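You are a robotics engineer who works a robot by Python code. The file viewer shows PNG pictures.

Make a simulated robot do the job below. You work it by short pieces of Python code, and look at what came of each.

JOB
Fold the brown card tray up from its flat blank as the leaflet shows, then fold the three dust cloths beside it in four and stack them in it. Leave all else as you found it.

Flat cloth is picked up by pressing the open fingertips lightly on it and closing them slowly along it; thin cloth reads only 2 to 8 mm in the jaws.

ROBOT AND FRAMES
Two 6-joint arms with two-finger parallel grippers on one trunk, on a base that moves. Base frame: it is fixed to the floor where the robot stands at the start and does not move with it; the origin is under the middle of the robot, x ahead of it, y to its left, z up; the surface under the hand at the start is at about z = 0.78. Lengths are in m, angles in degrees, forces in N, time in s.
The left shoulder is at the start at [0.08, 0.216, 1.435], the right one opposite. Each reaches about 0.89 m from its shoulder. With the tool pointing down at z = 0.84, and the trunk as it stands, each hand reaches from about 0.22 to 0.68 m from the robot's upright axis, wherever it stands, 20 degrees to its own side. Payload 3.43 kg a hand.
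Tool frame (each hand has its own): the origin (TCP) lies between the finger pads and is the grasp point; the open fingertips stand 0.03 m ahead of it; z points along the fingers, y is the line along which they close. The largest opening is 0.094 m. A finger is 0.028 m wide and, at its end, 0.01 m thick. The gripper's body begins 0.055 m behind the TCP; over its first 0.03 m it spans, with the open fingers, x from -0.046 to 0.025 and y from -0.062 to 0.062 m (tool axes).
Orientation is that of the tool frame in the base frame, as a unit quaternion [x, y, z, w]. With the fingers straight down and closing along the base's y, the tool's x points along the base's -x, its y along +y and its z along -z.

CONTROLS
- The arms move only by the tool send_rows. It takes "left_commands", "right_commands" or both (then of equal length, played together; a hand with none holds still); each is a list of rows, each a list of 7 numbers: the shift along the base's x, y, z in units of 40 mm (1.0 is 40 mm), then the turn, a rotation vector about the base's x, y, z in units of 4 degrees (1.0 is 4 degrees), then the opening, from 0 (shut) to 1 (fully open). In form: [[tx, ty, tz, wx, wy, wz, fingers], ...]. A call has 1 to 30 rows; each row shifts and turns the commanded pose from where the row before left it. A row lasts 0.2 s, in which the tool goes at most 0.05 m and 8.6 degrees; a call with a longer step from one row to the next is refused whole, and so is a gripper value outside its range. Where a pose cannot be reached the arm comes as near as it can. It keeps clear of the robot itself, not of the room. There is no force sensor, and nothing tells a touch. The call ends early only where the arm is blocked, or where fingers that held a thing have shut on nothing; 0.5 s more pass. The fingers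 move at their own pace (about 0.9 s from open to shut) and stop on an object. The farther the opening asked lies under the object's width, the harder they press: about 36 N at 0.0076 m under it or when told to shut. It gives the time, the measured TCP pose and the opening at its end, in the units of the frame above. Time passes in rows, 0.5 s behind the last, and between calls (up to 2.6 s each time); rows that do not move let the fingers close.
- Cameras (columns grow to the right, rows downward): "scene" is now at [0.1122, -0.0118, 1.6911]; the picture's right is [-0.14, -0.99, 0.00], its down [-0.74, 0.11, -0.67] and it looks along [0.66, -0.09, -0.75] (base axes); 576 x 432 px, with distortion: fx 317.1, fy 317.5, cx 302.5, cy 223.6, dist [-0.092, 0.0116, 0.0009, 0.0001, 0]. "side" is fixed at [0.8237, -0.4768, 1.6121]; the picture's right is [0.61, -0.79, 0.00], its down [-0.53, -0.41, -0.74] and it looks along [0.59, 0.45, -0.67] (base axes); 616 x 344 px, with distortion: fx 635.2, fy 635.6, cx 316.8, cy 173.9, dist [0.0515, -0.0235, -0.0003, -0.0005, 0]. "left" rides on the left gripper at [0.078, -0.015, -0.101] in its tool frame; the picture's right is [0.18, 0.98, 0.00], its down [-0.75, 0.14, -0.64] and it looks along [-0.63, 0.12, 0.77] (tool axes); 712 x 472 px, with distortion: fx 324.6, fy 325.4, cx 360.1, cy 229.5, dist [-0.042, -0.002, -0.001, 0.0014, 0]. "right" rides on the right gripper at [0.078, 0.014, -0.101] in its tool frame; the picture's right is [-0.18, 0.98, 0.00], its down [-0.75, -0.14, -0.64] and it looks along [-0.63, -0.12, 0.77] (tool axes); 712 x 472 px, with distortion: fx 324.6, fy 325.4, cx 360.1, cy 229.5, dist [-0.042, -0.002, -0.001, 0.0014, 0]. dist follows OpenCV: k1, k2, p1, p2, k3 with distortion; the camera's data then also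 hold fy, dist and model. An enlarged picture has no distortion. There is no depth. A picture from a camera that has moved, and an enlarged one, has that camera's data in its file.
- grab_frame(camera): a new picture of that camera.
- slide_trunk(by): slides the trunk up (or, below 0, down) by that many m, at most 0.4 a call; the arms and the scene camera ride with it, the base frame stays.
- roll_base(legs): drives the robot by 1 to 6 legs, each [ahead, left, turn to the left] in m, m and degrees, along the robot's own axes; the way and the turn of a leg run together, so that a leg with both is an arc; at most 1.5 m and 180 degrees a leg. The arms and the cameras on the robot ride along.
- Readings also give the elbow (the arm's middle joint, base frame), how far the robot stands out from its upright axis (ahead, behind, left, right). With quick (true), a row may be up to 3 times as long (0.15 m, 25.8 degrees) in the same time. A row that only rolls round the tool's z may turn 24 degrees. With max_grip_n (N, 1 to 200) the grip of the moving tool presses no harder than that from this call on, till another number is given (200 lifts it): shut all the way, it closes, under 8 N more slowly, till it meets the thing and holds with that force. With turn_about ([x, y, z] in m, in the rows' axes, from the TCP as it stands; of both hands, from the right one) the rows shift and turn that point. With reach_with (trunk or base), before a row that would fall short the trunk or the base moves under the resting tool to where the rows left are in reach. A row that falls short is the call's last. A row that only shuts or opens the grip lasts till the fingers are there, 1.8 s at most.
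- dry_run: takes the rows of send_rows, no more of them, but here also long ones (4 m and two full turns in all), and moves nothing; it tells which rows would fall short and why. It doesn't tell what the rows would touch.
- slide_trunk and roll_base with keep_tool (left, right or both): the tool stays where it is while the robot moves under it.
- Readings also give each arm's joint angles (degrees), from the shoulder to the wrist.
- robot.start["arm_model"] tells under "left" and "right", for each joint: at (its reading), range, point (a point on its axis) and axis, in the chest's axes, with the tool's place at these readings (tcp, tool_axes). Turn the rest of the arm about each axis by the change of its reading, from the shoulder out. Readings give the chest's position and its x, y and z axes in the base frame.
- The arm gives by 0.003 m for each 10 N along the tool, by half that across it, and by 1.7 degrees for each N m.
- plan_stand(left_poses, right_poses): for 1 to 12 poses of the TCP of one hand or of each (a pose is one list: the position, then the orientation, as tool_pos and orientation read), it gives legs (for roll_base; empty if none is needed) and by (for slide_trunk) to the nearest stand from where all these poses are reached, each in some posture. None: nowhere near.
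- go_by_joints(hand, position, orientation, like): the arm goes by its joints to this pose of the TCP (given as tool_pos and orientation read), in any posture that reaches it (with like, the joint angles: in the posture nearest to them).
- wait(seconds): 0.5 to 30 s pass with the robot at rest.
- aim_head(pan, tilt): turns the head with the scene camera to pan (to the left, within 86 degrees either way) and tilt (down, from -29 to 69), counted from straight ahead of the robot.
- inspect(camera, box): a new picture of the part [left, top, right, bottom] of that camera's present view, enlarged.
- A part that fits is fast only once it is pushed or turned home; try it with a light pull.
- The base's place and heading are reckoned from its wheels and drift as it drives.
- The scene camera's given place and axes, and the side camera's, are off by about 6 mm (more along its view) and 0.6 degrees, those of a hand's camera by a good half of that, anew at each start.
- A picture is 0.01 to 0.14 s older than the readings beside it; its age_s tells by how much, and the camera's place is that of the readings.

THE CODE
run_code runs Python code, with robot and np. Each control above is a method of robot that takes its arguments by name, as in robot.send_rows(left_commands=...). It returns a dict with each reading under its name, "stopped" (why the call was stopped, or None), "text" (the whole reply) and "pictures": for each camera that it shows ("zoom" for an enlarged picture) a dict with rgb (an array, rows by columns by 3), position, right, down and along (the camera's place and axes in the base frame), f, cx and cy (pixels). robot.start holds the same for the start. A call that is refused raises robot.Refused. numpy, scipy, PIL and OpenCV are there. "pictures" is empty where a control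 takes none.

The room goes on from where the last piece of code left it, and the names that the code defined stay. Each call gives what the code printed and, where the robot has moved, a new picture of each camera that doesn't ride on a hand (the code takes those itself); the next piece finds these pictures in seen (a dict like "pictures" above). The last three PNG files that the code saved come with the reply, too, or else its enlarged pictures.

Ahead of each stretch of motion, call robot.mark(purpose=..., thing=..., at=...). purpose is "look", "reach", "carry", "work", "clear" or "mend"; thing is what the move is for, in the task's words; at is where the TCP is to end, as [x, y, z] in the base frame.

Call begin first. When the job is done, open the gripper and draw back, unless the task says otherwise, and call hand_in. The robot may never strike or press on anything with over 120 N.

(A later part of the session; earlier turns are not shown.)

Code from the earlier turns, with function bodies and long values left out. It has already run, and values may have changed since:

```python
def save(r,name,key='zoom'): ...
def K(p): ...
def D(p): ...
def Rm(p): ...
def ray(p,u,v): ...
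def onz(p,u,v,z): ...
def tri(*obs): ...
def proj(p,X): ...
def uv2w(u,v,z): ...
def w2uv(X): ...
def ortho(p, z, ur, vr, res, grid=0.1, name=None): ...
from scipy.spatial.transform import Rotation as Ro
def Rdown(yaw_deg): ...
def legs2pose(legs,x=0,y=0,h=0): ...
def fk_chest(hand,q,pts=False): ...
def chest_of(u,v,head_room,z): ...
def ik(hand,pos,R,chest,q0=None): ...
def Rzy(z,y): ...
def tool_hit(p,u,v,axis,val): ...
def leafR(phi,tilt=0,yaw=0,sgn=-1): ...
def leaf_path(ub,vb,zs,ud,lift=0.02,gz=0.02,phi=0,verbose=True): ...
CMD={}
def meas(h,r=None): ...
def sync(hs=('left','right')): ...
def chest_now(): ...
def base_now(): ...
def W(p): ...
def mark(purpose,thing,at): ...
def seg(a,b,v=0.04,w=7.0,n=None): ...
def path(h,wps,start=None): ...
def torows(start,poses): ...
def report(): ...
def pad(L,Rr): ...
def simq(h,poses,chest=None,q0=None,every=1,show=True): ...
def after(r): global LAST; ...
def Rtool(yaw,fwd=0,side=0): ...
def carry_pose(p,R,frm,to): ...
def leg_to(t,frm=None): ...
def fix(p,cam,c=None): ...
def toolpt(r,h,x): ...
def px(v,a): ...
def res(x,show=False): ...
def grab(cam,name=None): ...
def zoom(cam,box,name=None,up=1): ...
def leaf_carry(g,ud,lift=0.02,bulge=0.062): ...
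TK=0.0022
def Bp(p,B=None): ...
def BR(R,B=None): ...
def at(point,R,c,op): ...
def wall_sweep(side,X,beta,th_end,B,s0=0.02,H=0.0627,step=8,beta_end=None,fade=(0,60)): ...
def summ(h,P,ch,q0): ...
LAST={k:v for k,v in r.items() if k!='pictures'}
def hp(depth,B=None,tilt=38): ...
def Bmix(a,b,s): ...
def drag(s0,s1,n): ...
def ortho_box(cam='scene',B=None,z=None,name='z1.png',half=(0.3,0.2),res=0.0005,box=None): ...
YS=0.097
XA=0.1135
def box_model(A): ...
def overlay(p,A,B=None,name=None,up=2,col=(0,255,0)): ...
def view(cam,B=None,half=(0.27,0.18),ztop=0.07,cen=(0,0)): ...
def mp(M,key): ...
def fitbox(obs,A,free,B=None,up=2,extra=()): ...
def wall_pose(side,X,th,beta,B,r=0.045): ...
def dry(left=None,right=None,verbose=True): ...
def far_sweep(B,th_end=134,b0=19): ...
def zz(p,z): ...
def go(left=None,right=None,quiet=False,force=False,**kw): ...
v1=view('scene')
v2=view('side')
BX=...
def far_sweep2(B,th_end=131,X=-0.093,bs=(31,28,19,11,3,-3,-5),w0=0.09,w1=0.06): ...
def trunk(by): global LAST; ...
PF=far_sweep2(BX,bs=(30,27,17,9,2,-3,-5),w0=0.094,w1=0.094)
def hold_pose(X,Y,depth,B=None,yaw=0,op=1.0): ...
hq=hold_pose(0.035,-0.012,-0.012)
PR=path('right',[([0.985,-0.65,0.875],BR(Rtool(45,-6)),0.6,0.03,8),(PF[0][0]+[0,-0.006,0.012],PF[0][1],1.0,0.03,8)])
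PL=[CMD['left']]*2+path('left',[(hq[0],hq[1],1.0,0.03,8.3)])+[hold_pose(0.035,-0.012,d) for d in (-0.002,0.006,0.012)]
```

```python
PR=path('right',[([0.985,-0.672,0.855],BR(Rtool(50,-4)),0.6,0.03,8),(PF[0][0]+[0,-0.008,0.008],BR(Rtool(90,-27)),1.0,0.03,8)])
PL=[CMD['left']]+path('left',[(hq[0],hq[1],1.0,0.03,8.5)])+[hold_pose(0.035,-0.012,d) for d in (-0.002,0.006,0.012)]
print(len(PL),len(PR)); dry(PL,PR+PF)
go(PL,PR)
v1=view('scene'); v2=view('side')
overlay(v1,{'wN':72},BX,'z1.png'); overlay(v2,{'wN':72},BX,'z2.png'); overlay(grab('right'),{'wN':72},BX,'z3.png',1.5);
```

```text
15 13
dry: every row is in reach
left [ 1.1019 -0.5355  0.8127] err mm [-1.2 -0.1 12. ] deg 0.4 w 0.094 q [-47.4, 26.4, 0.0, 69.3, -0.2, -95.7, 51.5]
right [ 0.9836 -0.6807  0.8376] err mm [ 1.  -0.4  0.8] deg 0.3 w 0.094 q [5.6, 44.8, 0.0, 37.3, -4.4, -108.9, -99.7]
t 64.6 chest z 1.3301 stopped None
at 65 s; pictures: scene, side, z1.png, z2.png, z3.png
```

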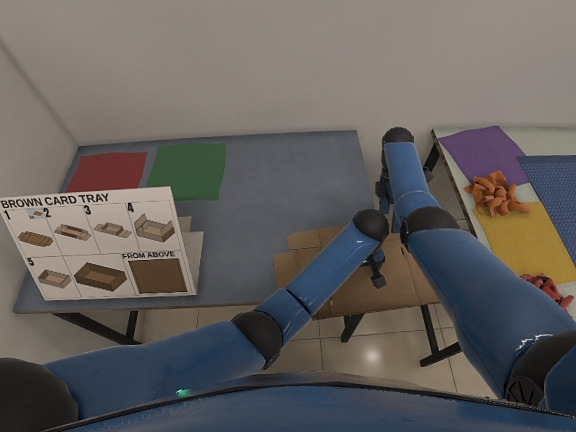

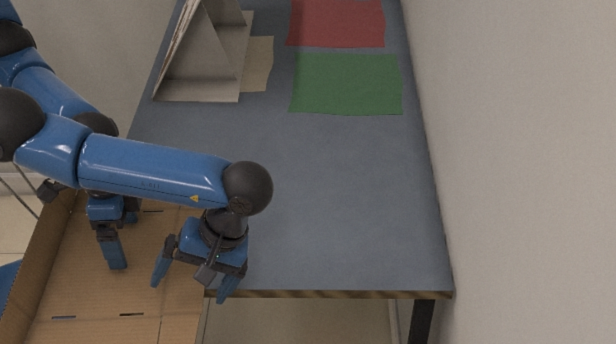

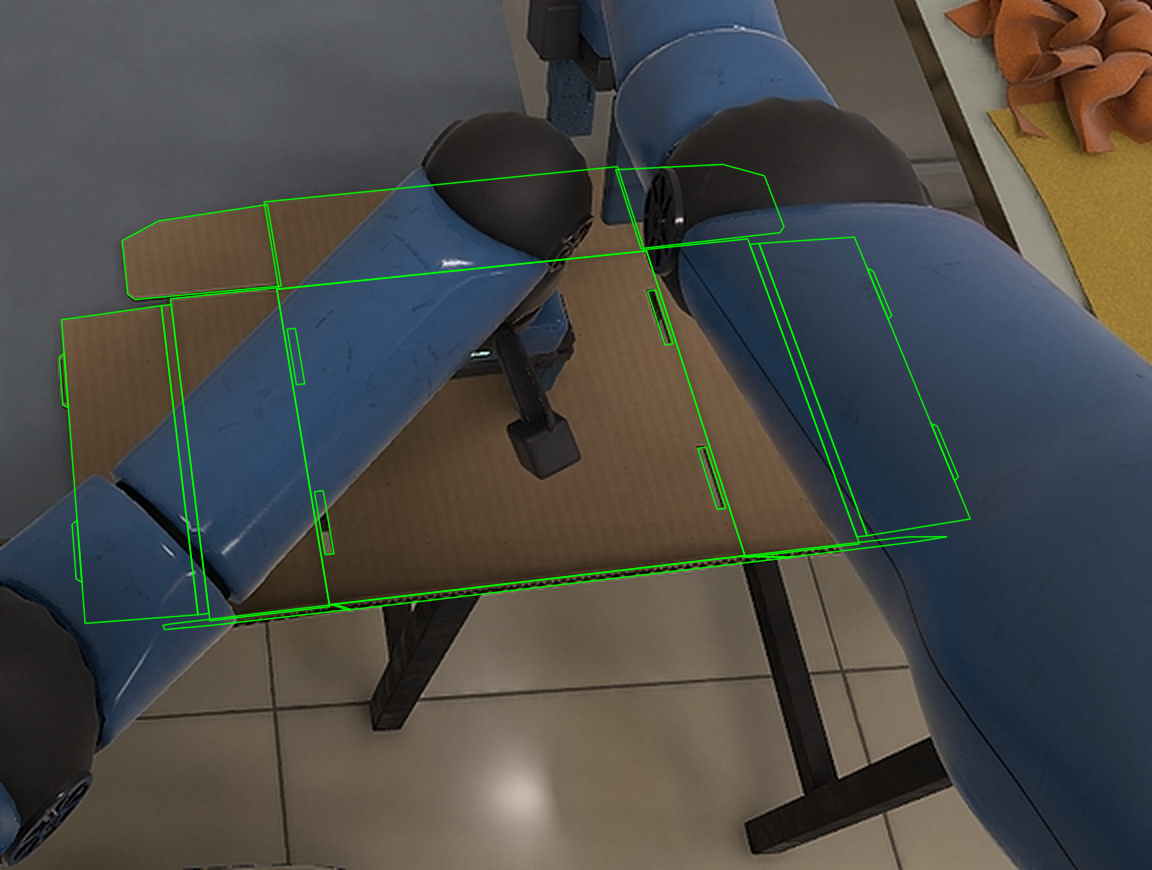

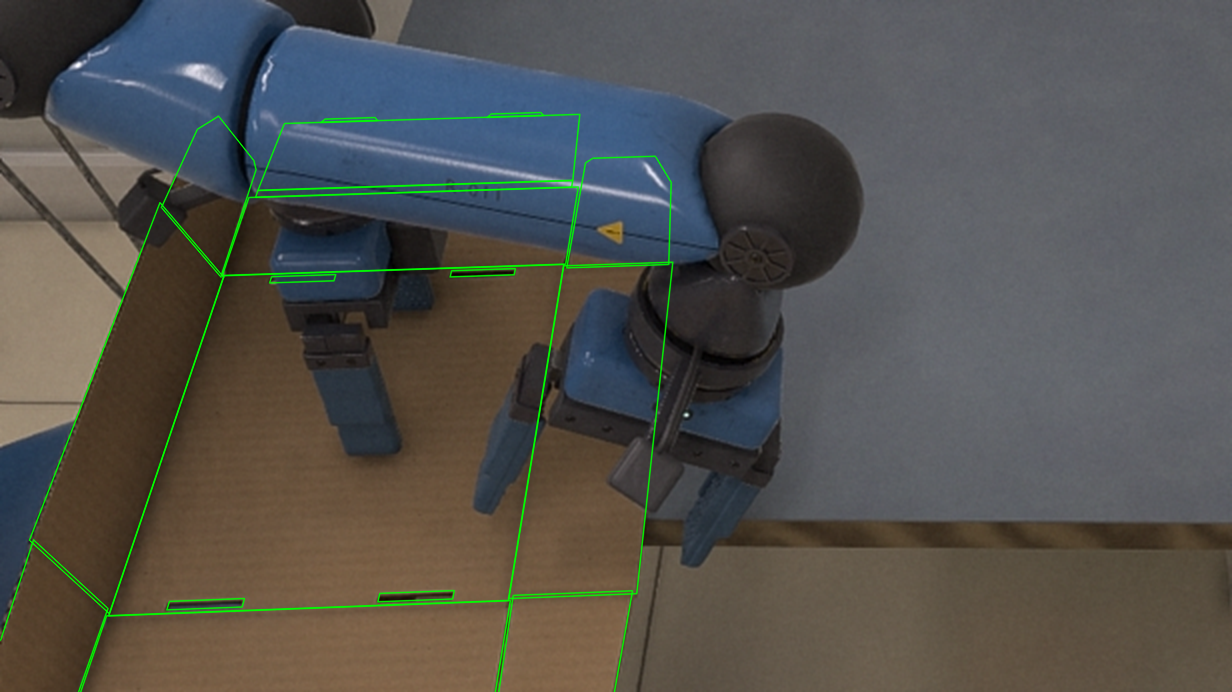

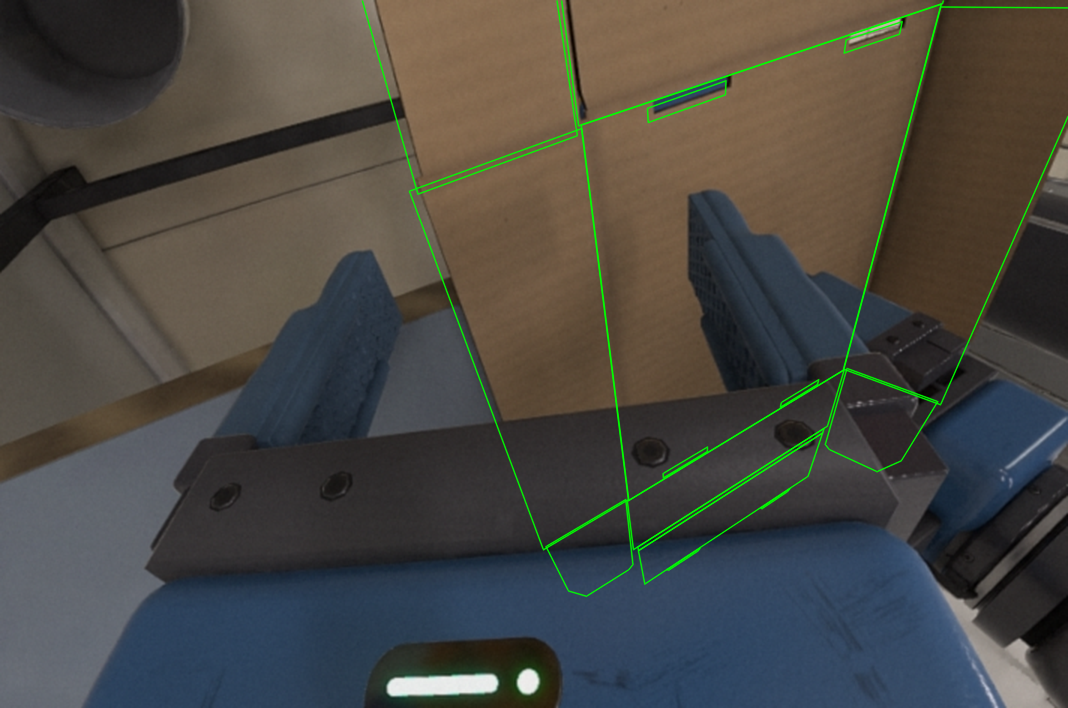

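```python
Bw=dict(BX,v=BX['v']+0.0012,z=0.782)
PF=far_sweep2(Bw,bs=(30,27,17,9,2,-3,-5),w0=0.094,w1=0.094)
mark('work','far long wall of the tray, fold up',PF[-1][0])
go(right=PF[:11])
v1=view('scene'); v2=view('side'); A={'wN':72,'wF':50}
overlay(v2,A,BX,'z2.png'); overlay(grab('right'),A,BX,'z3.png',1.5);
```

```text
left [ 1.1015 -0.5352  0.8126] err mm [-1.6  0.2 11.9] deg 0.3 w 0.094 q [-47.4, 26.4, 0.0, 69.4, -0.1, -95.8, 51.2]
right [ 0.9802 -0.6233  0.842 ] err mm [ 0.4 -0.6  0.3] deg 0.3 w 0.094 q [8.0, 19.7, 0.0, 84.6, -1.8, -113.0, -102.3]
t 67.2 chest z 1.3299 stopped None
at 67 s; pictures: scene, side, z2.png, z3.png
```

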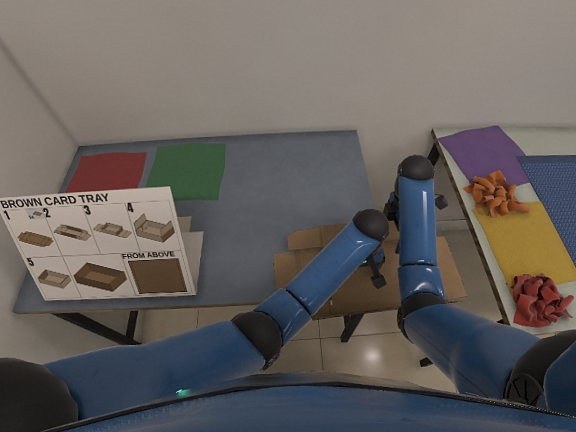

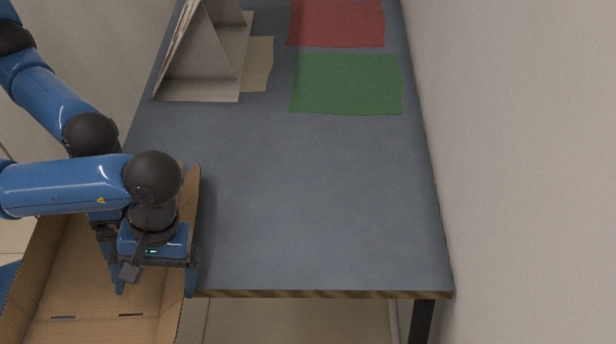

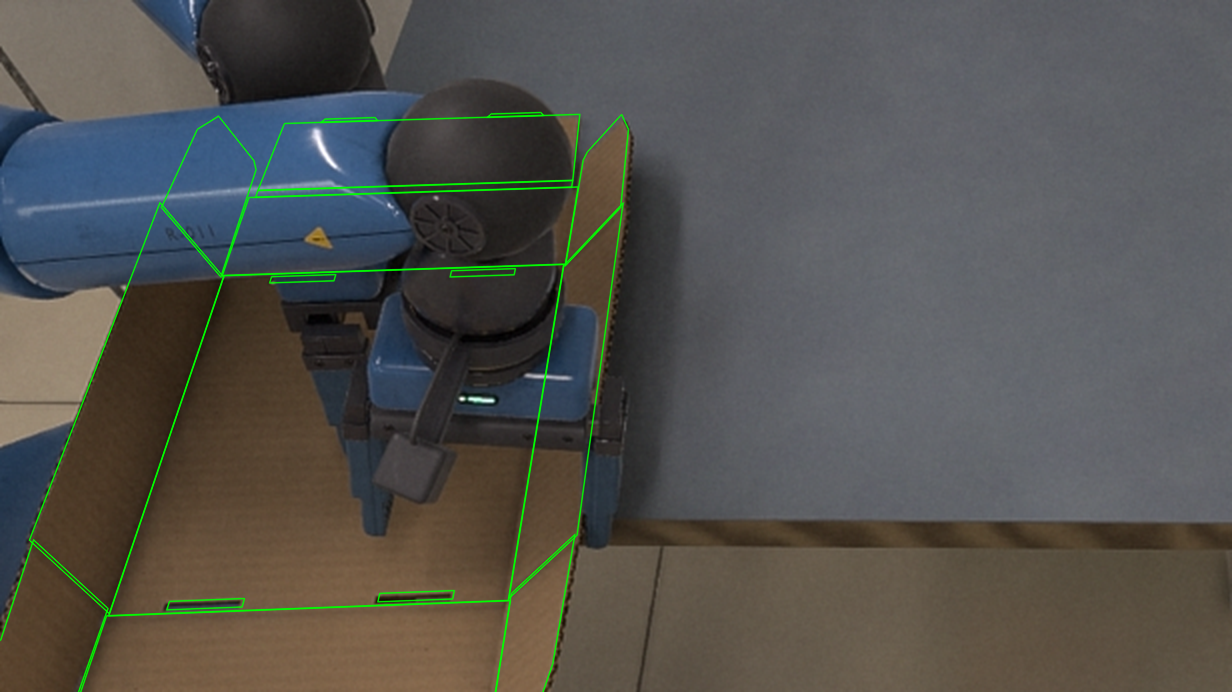

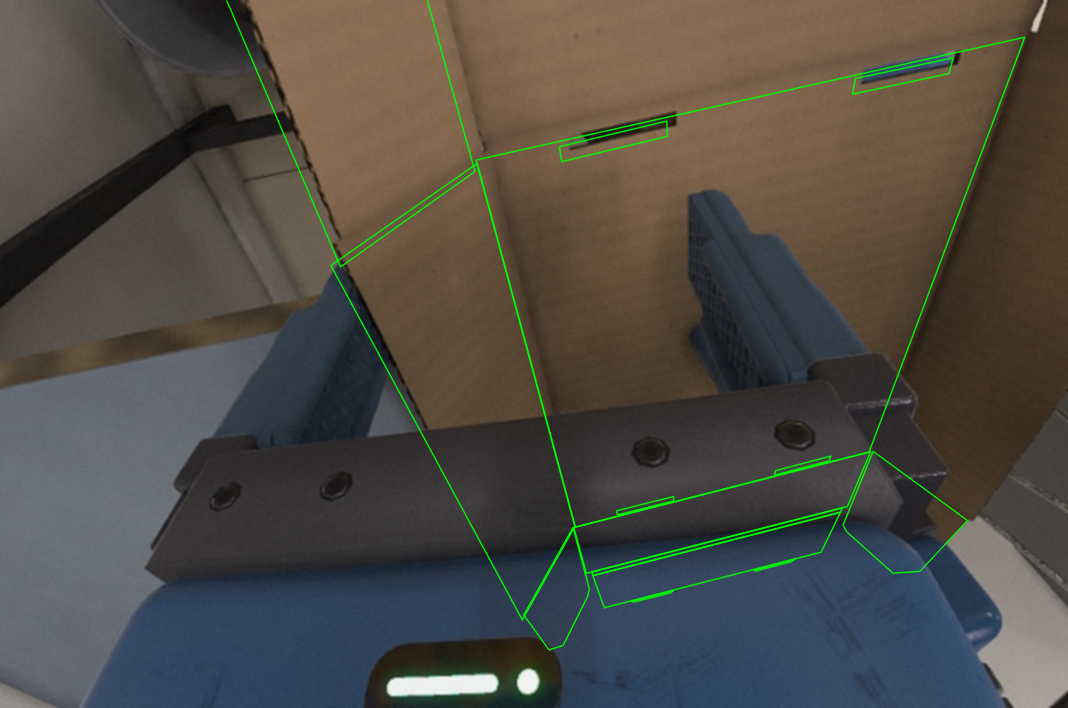

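```python
go(right=PF[11:]+[PF[-1]]*8)
v1=view('scene'); v2=view('side'); A={'wN':72,'wF':128}
overlay(v2,A,BX,'z2.png'); overlay(grab('right'),A,BX,'z3.png',1.5);
```

```text
left [ 1.1013 -0.5351  0.8126] err mm [-1.8  0.2 11.9] deg 0.4 w 0.094 q [-47.4, 26.5, 0.0, 69.2, -0.1, -95.7, 51.1]
right [ 0.9759 -0.5471  0.849 ] err mm [ 0.3 -0.4  3. ] deg 0.7 w 0.094 q [12.2, 0.7, 0.0, 111.2, 1.7, -106.5, -105.6]
t 70.9 chest z 1.3299 stopped None
at 71 s; pictures: scene, side, z2.png, z3.png
```

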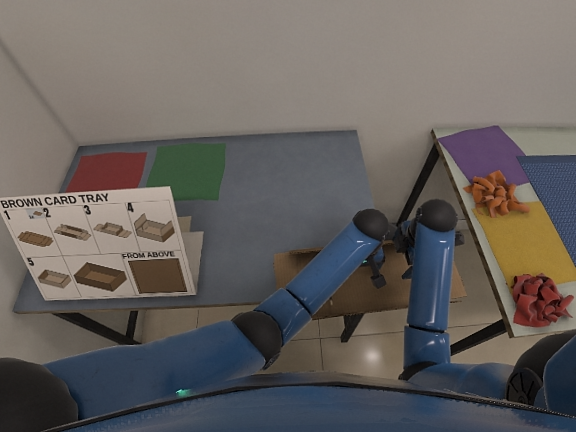

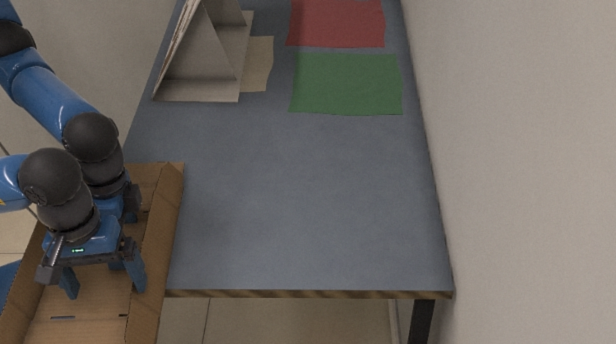

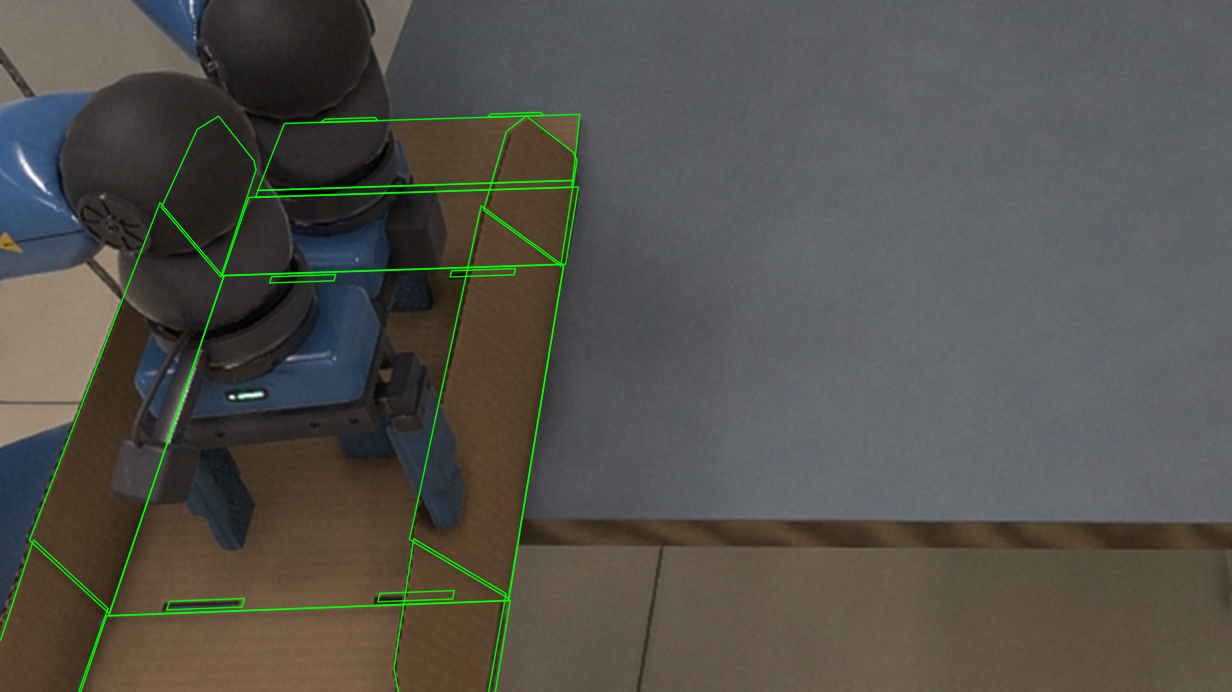

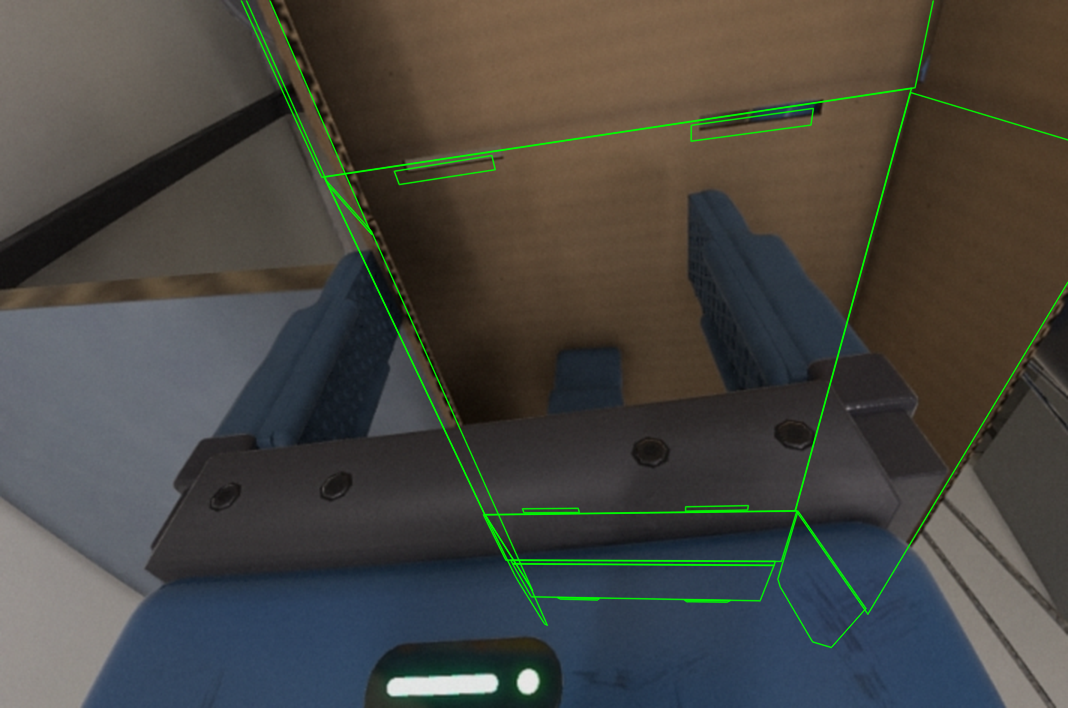

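```python
def ear_pose(sx,sy,a,w,B,R,rho=0.062,ztip=0.022,op=1.0,gap=0.0):
    """open gripper upright, y along v; the finger on the side sy touches the ear (end sx, side sy) folded by a on a wall at w"""
    t=np.radians(w); e=np.array([0,sy*np.cos(t),np.sin(t)]); nn=np.array([0,-sy*np.sin(t),np.cos(t)]); x=np.array([sx,0,0.]); a=np.radians(a)
    d=x*np.cos(a)+nn*np.sin(a); o=np.array([sx*XA,sy*YS,0])
    d2=d[:2]/np.linalg.norm(d[:2]); n2=np.array([d2[1],-d2[0]])*(-sx*sy)   # outward normal in plan
    lim=max((o+b*e+rho*d)[:2]@n2 for b in (0.004,0.057))+0.0012+gap
    cor=np.array([[i*0.0137,sy*j] for i in (-1,1) for j in (0,0.013)])      # about the pad's middle
    k=cor[np.argmin(cor@n2)]
    pad=n2*(lim-k@n2)+d2*((o+0.045*e+rho*d)[:2]@d2-np.array([0,sy*0.005])@d2)
    return (Bp([pad[0],pad[1]-sy*op*0.047,ztip+0.03],B),BR(R,B),op)
Re=Rtool(90,4)
def tiltfix(P,B):  # the 4 degree lean is about the fingertips
    return [(p[0]+Rtool(90).apply([0,0,0.03])-Re.apply([0,0,0.03]),p[1],p[2]) for p in P]
cur=CMD['right']
E1=tiltfix([ear_pose(-1,-1,a,76,Bw,Re) for a in (12,25,40,55,70,85,100,112,122)],Bw)
E1b=tiltfix([ear_pose(-1,-1,a,74,Bw,Re) for a in (105,85,62)],Bw)
E2=tiltfix([ear_pose(-1,1,a,76,Bw,Re) for a in (-6,8,22,38,54,70,85,100,112,122)],Bw)
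def toB(p,B=None):
    B=B or BX; return Ro.from_euler('z',-B['yaw'],degrees=True).apply(np.array(p)-[B['u'],B['v'],B['z']])
print('cur',toB(cur[0]))
for P in (E1,E1b,E2): print(np.array([toB(p[0]) for p in P]).round(3))
```

```text
cur [-0.0929 -0.0161  0.0645]
[[-0.176 -0.052  0.052]
 [-0.175 -0.04   0.052]
 [-0.171 -0.026  0.052]
 [-0.163 -0.013  0.052]
 [-0.15  -0.002  0.052]
 [-0.134  0.006  0.052]
 [-0.12   0.01   0.052]
 [-0.109  0.011  0.052]
 [-0.099  0.011  0.052]]
[[-0.116  0.009  0.052]
 [-0.134  0.004  0.052]
 [-0.157 -0.01   0.052]]
[[-0.174  0.076  0.052]
 [-0.176  0.062  0.052]
 [-0.176  0.049  0.052]
 [-0.172  0.035  0.052]
 [-0.163  0.021  0.052]
 [-0.15   0.009  0.052]
 [-0.134  0.001  0.052]
 [-0.12  -0.003  0.052]
 [-0.109 -0.005  0.052]
 [-0.099 -0.004  0.052]]
at 71 s; pictures: none, as the robot has not moved
```

```python
def bp(x,y,z,R=None,op=1.0): return (Bp([x,y,z],Bw),BR(R or Re,Bw),op)
P=[bp(-0.094,-0.033,0.068),bp(-0.10,-0.056,0.064),bp(-0.14,-0.069,0.056),bp(-0.168,-0.066,0.052)]+E1+[E1[-1]]+E1b+[bp(-0.19,-0.003,0.052),bp(-0.226,0.02,0.052),bp(-0.236,0.055,0.052),bp(-0.226,0.079,0.052)]
summ('right',P,chest_now(),None)
mark('work','far right ear of the tray, fold in',E1[-1][0]); go(right=P)
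v1=view('scene'); v2=view('side'); A={'wN':72,'wF':72,'eRF':72}
overlay(v1,A,BX,'z1.png'); overlay(v2,A,BX,'z2.png'); overlay(grab('left'),A,BX,'z3.png',1.5);
```

```text
j1 11.0 39.0 j4 94.0 112.0 j5 1.0 3.0 j6 -108.0 -103.0 j7 -132.0 -105.0 maxerr 0.0
left [ 1.1001 -0.536   0.8126] err mm [-3.1 -0.6 11.9] deg 0.4 w 0.0936 q [-47.4, 26.6, 0.0, 69.0, -0.1, -95.5, 51.0]
right [ 0.8369 -0.4581  0.835 ] err mm [-0.5 -0.2  1. ] deg 0.2 w 0.094 q [39.3, -1.9, 0.0, 111.6, 2.9, -106.8, -132.4]
t 75.7 chest z 1.3299 stopped None
at 76 s; pictures: scene, side, z1.png, z2.png, z3.png
```

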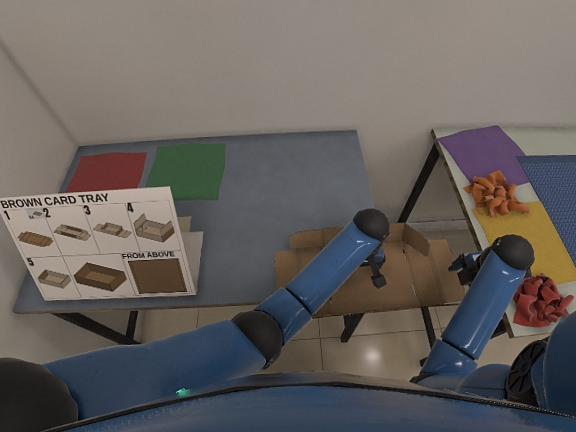

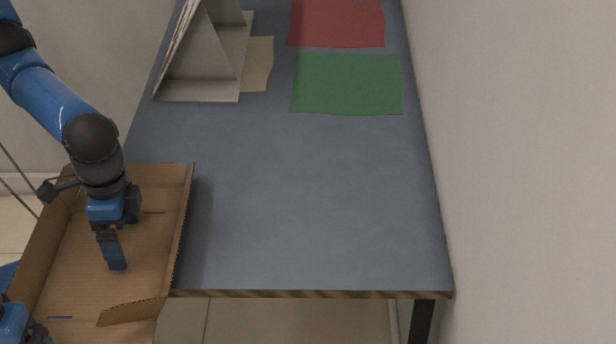

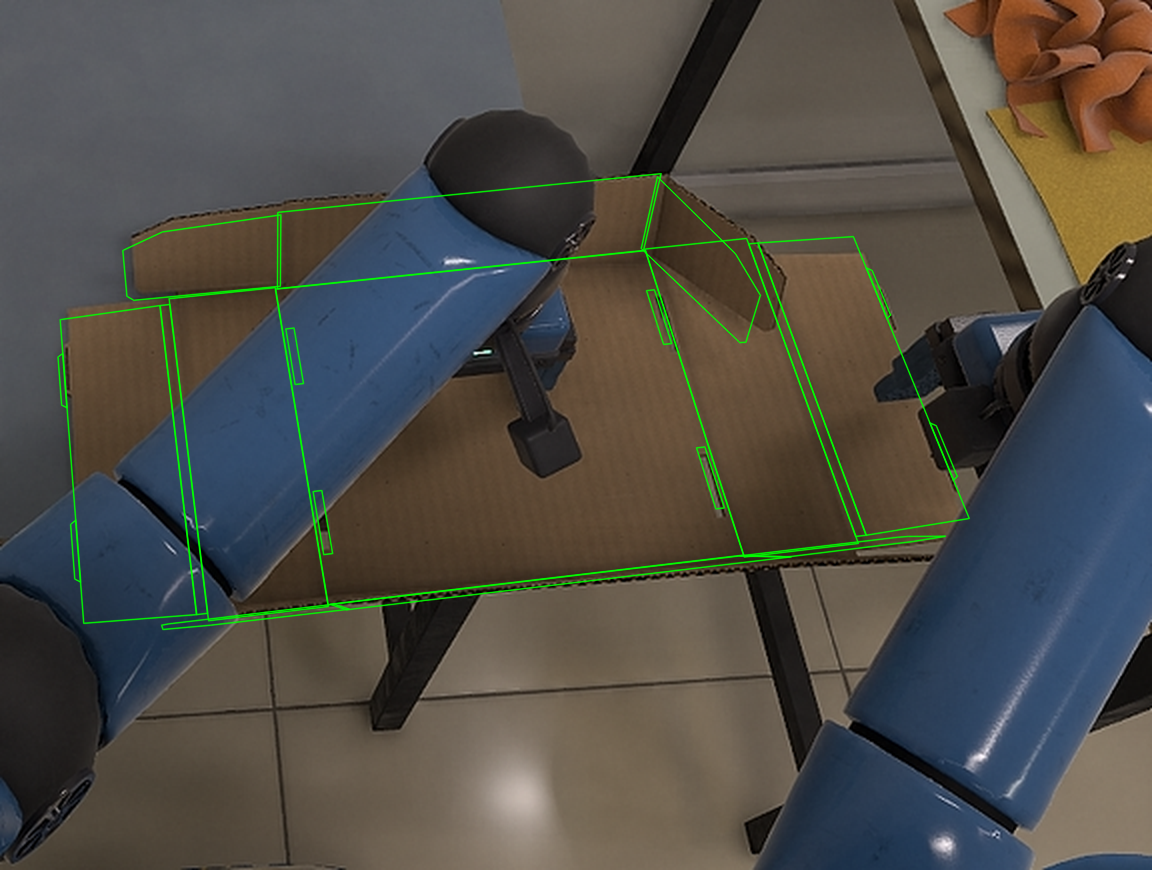

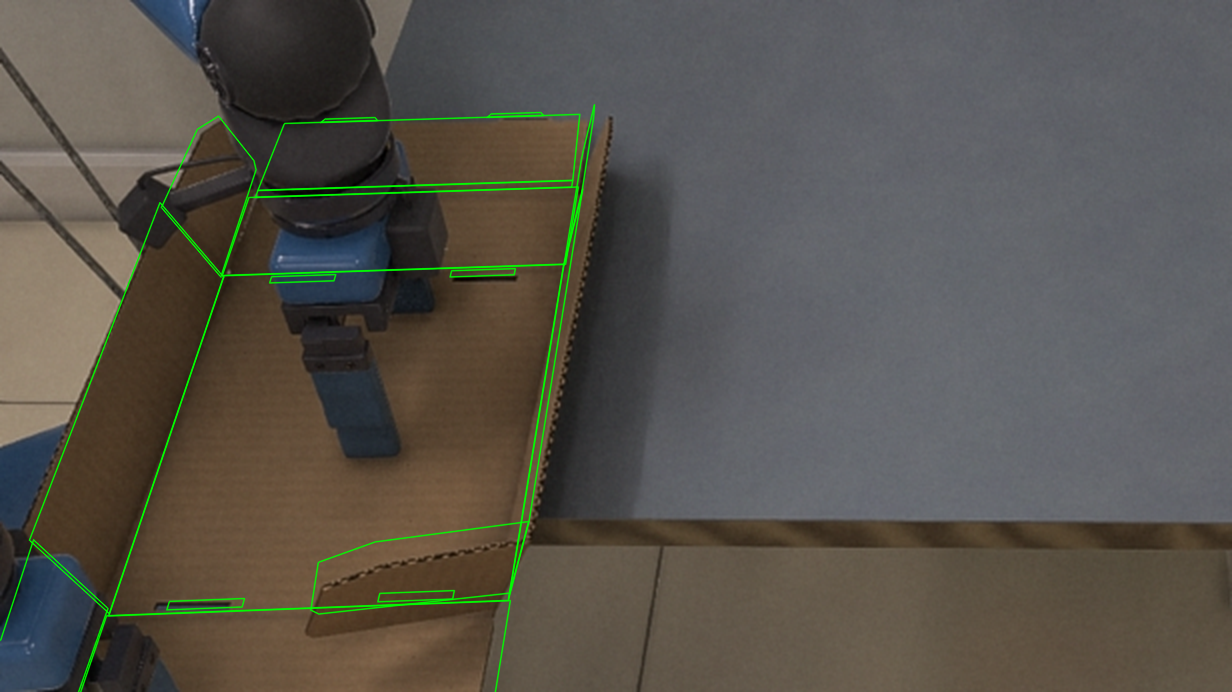

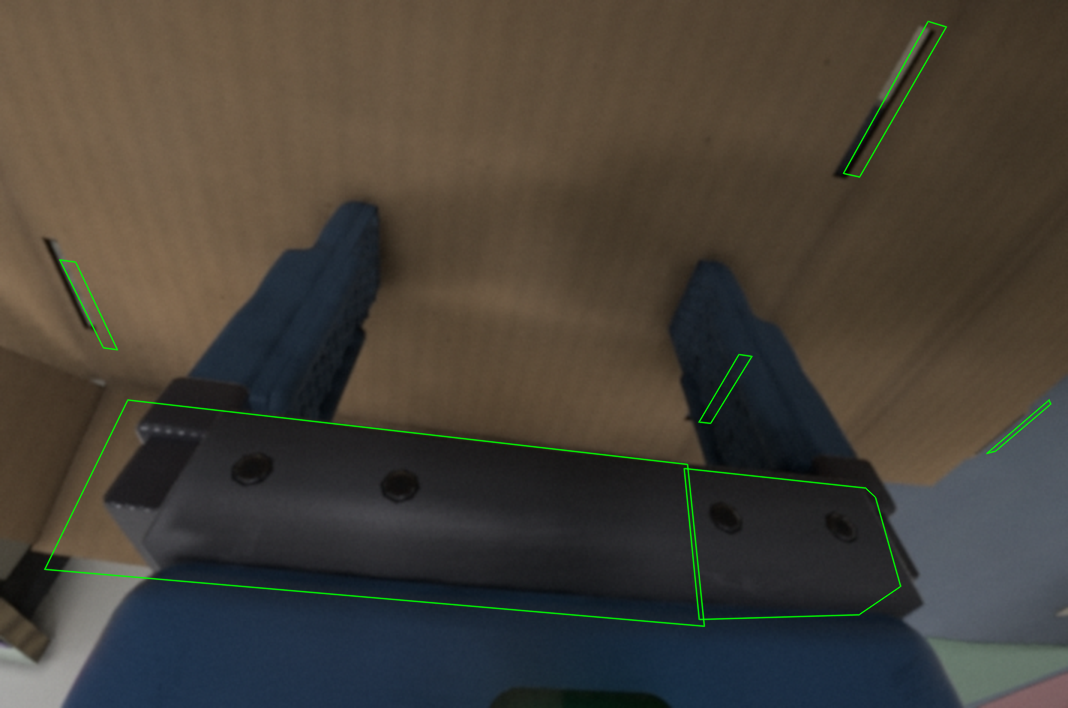

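```python
BX,A=fitbox([(v2,('slot-11','b'),(155,607)),(v2,('slot1-1','a'),(453,279)),(v2,('slot1-1','b'),(518,278)),(v2,('eRF',3),(323,589)),(v2,('eRF',4),(382,566)),(v2,('eRF',1),(311,636)),(v2,('wF',2,3),(540,480)),(v2,('wF',2,3),(592,230)),(v2,('wN',2,3),(65,430)),
(v1,('iL',3),(69,308)),(v1,('iR',3),(858,253)),(v1,('eRF',3),(786,277)),(v1,('eRF',1),(768,331)),(v1,('wF',3),(666,173)),(v1,('eLF',3),(132,236)),(v1,('wN',2,3),(450,595)),(v1,('wN',2,3),(700,572)),(v1,('slot-11','b'),(721,517))],A,['u','v','yaw','wN','wF','eRF'])
overlay(v1,A,BX,'z1.png'); overlay(v2,A,BX,'z2.png');
```

```text
{'u': 1.066, 'v': -0.5238, 'yaw': 1.3036, 'wN': 72.7357, 'wF': 65.82, 'eRF': 62.1127} res mm [ 1.2 -1.7  0.2 -1.6 -0.6 -1.3 -0.1 -1.  -0.5 -1.2  1.  -0.3  0.1 -0.8
  0.4 -1.6  0.4  5.  -2.6  1.9 -0.1  0.6 -0.1  1.2  0.2 -1.3  0.1  0.3
 -0.6 -0.1  0.1]
at 76 s; pictures: z1.png, z2.png
```

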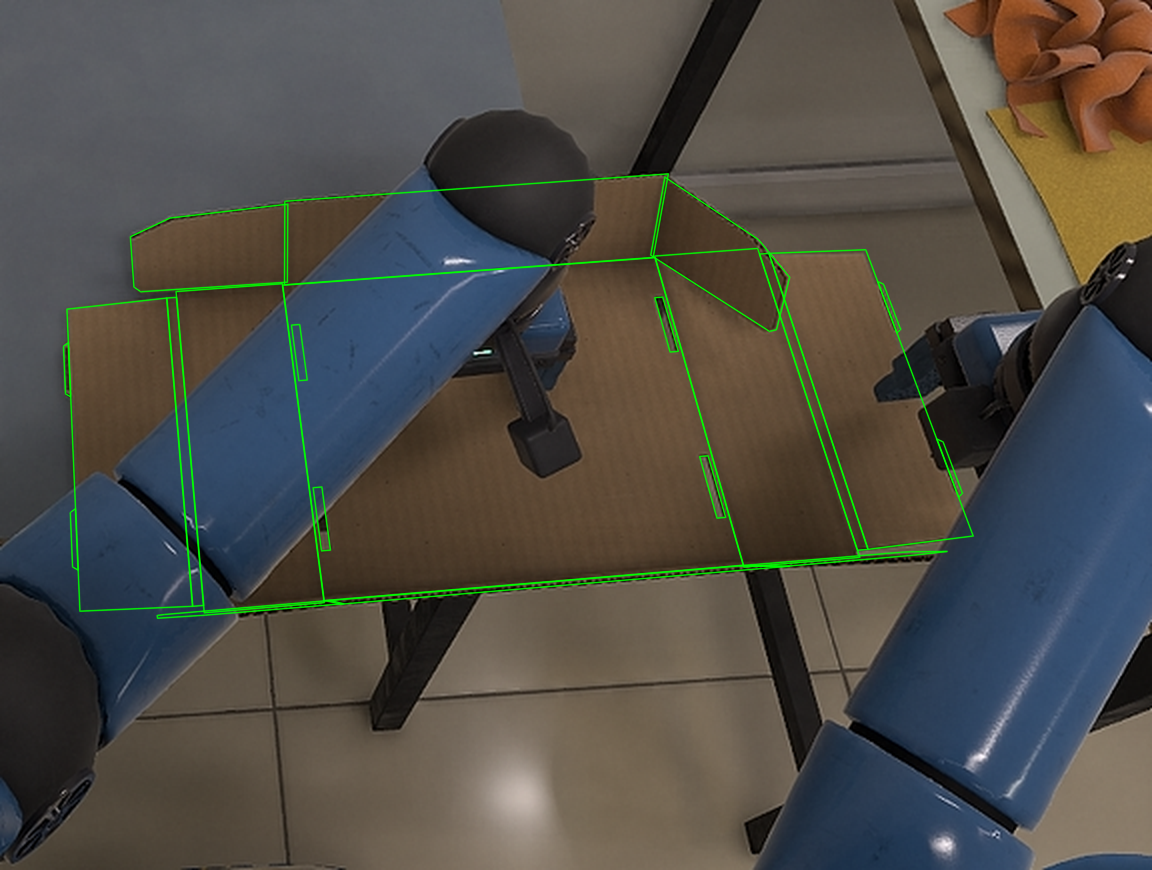

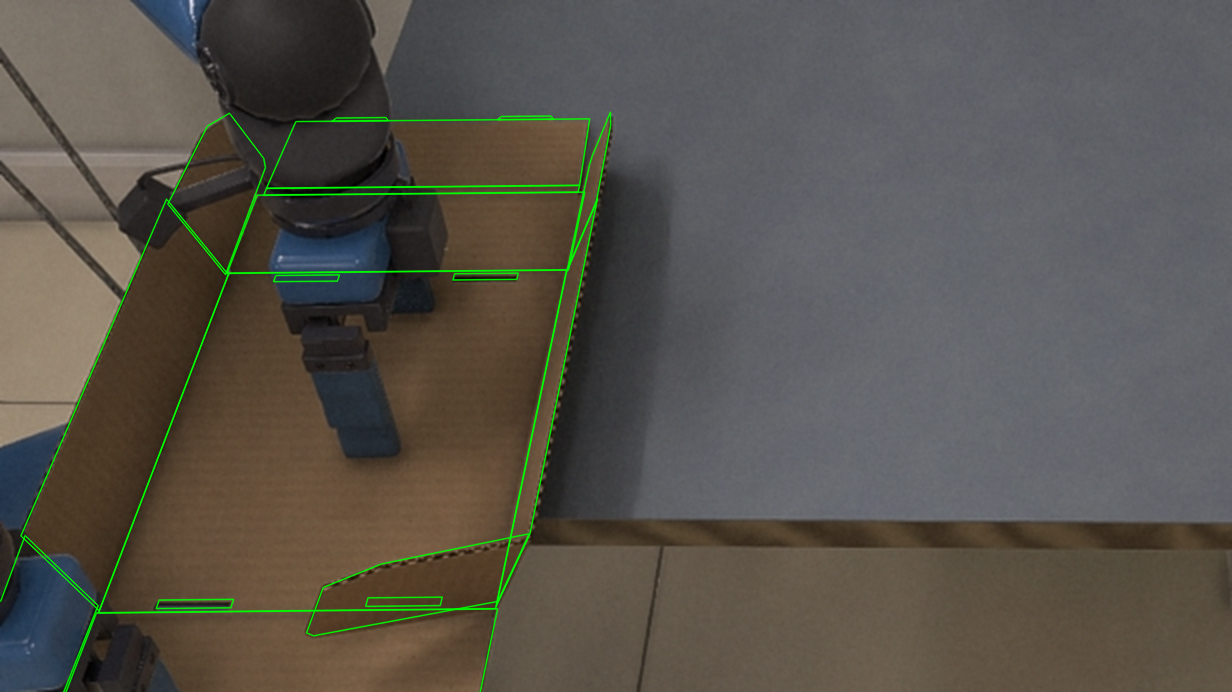

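```python
Bw=dict(BX,z=0.782)
P=[bp(-0.205,0.080,0.052),bp(-0.182,0.074,0.052),bp(-0.178,0.058,0.052),bp(-0.178,0.042,0.052),bp(-0.178,0.026,0.052),bp(-0.176,0.012,0.052),bp(-0.163,0.003,0.052),bp(-0.145,-0.001,0.052),bp(-0.125,-0.002,0.052),bp(-0.107,-0.002,0.052),bp(-0.096,-0.002,0.052),bp(-0.090,-0.002,0.052),bp(-0.090,-0.002,0.052)]
Pb=[bp(-0.11,-0.002,0.053),bp(-0.14,-0.002,0.055),bp(-0.175,-0.002,0.06),bp(-0.21,-0.002,0.066)]
summ('right',P+Pb,chest_now(),None)
mark('work','near right ear of the tray, fold in',P[-1][0]); go(right=P,quiet=True)
v0=view('side'); overlay(v0,dict(A,eRN=130,eRF=130),BX,'z3.png')
mark('clear','right ears of the tray',Pb[-1][0]); go(right=Pb)
v1=view('scene'); v2=view('side'); A.update(eRN=68,eRF=68)
overlay(v1,A,BX,'z1.png'); overlay(v2,A,BX,'z2.png');
```

```text
j1 12.0 37.0 j4 105.0 116.0 j5 1.0 3.0 j6 -107.0 -106.0 j7 -128.0 -104.0 maxerr 0.0
left [ 1.1    -0.536   0.8126] err mm [-3.1 -0.7 11.9] deg 0.4 w 0.0936 q [-47.4, 26.6, 0.0, 68.9, -0.2, -95.5, 51.1]
right [ 0.8563 -0.5311  0.8487] err mm [ 0.2 -0.5  0.7] deg 0.4 w 0.094 q [30.0, 5.9, 0.0, 105.0, 2.2, -107.4, -121.6]
t 80.3 chest z 1.3299 stopped None
at 80 s; pictures: scene, side, z3.png, z1.png, z2.png
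```

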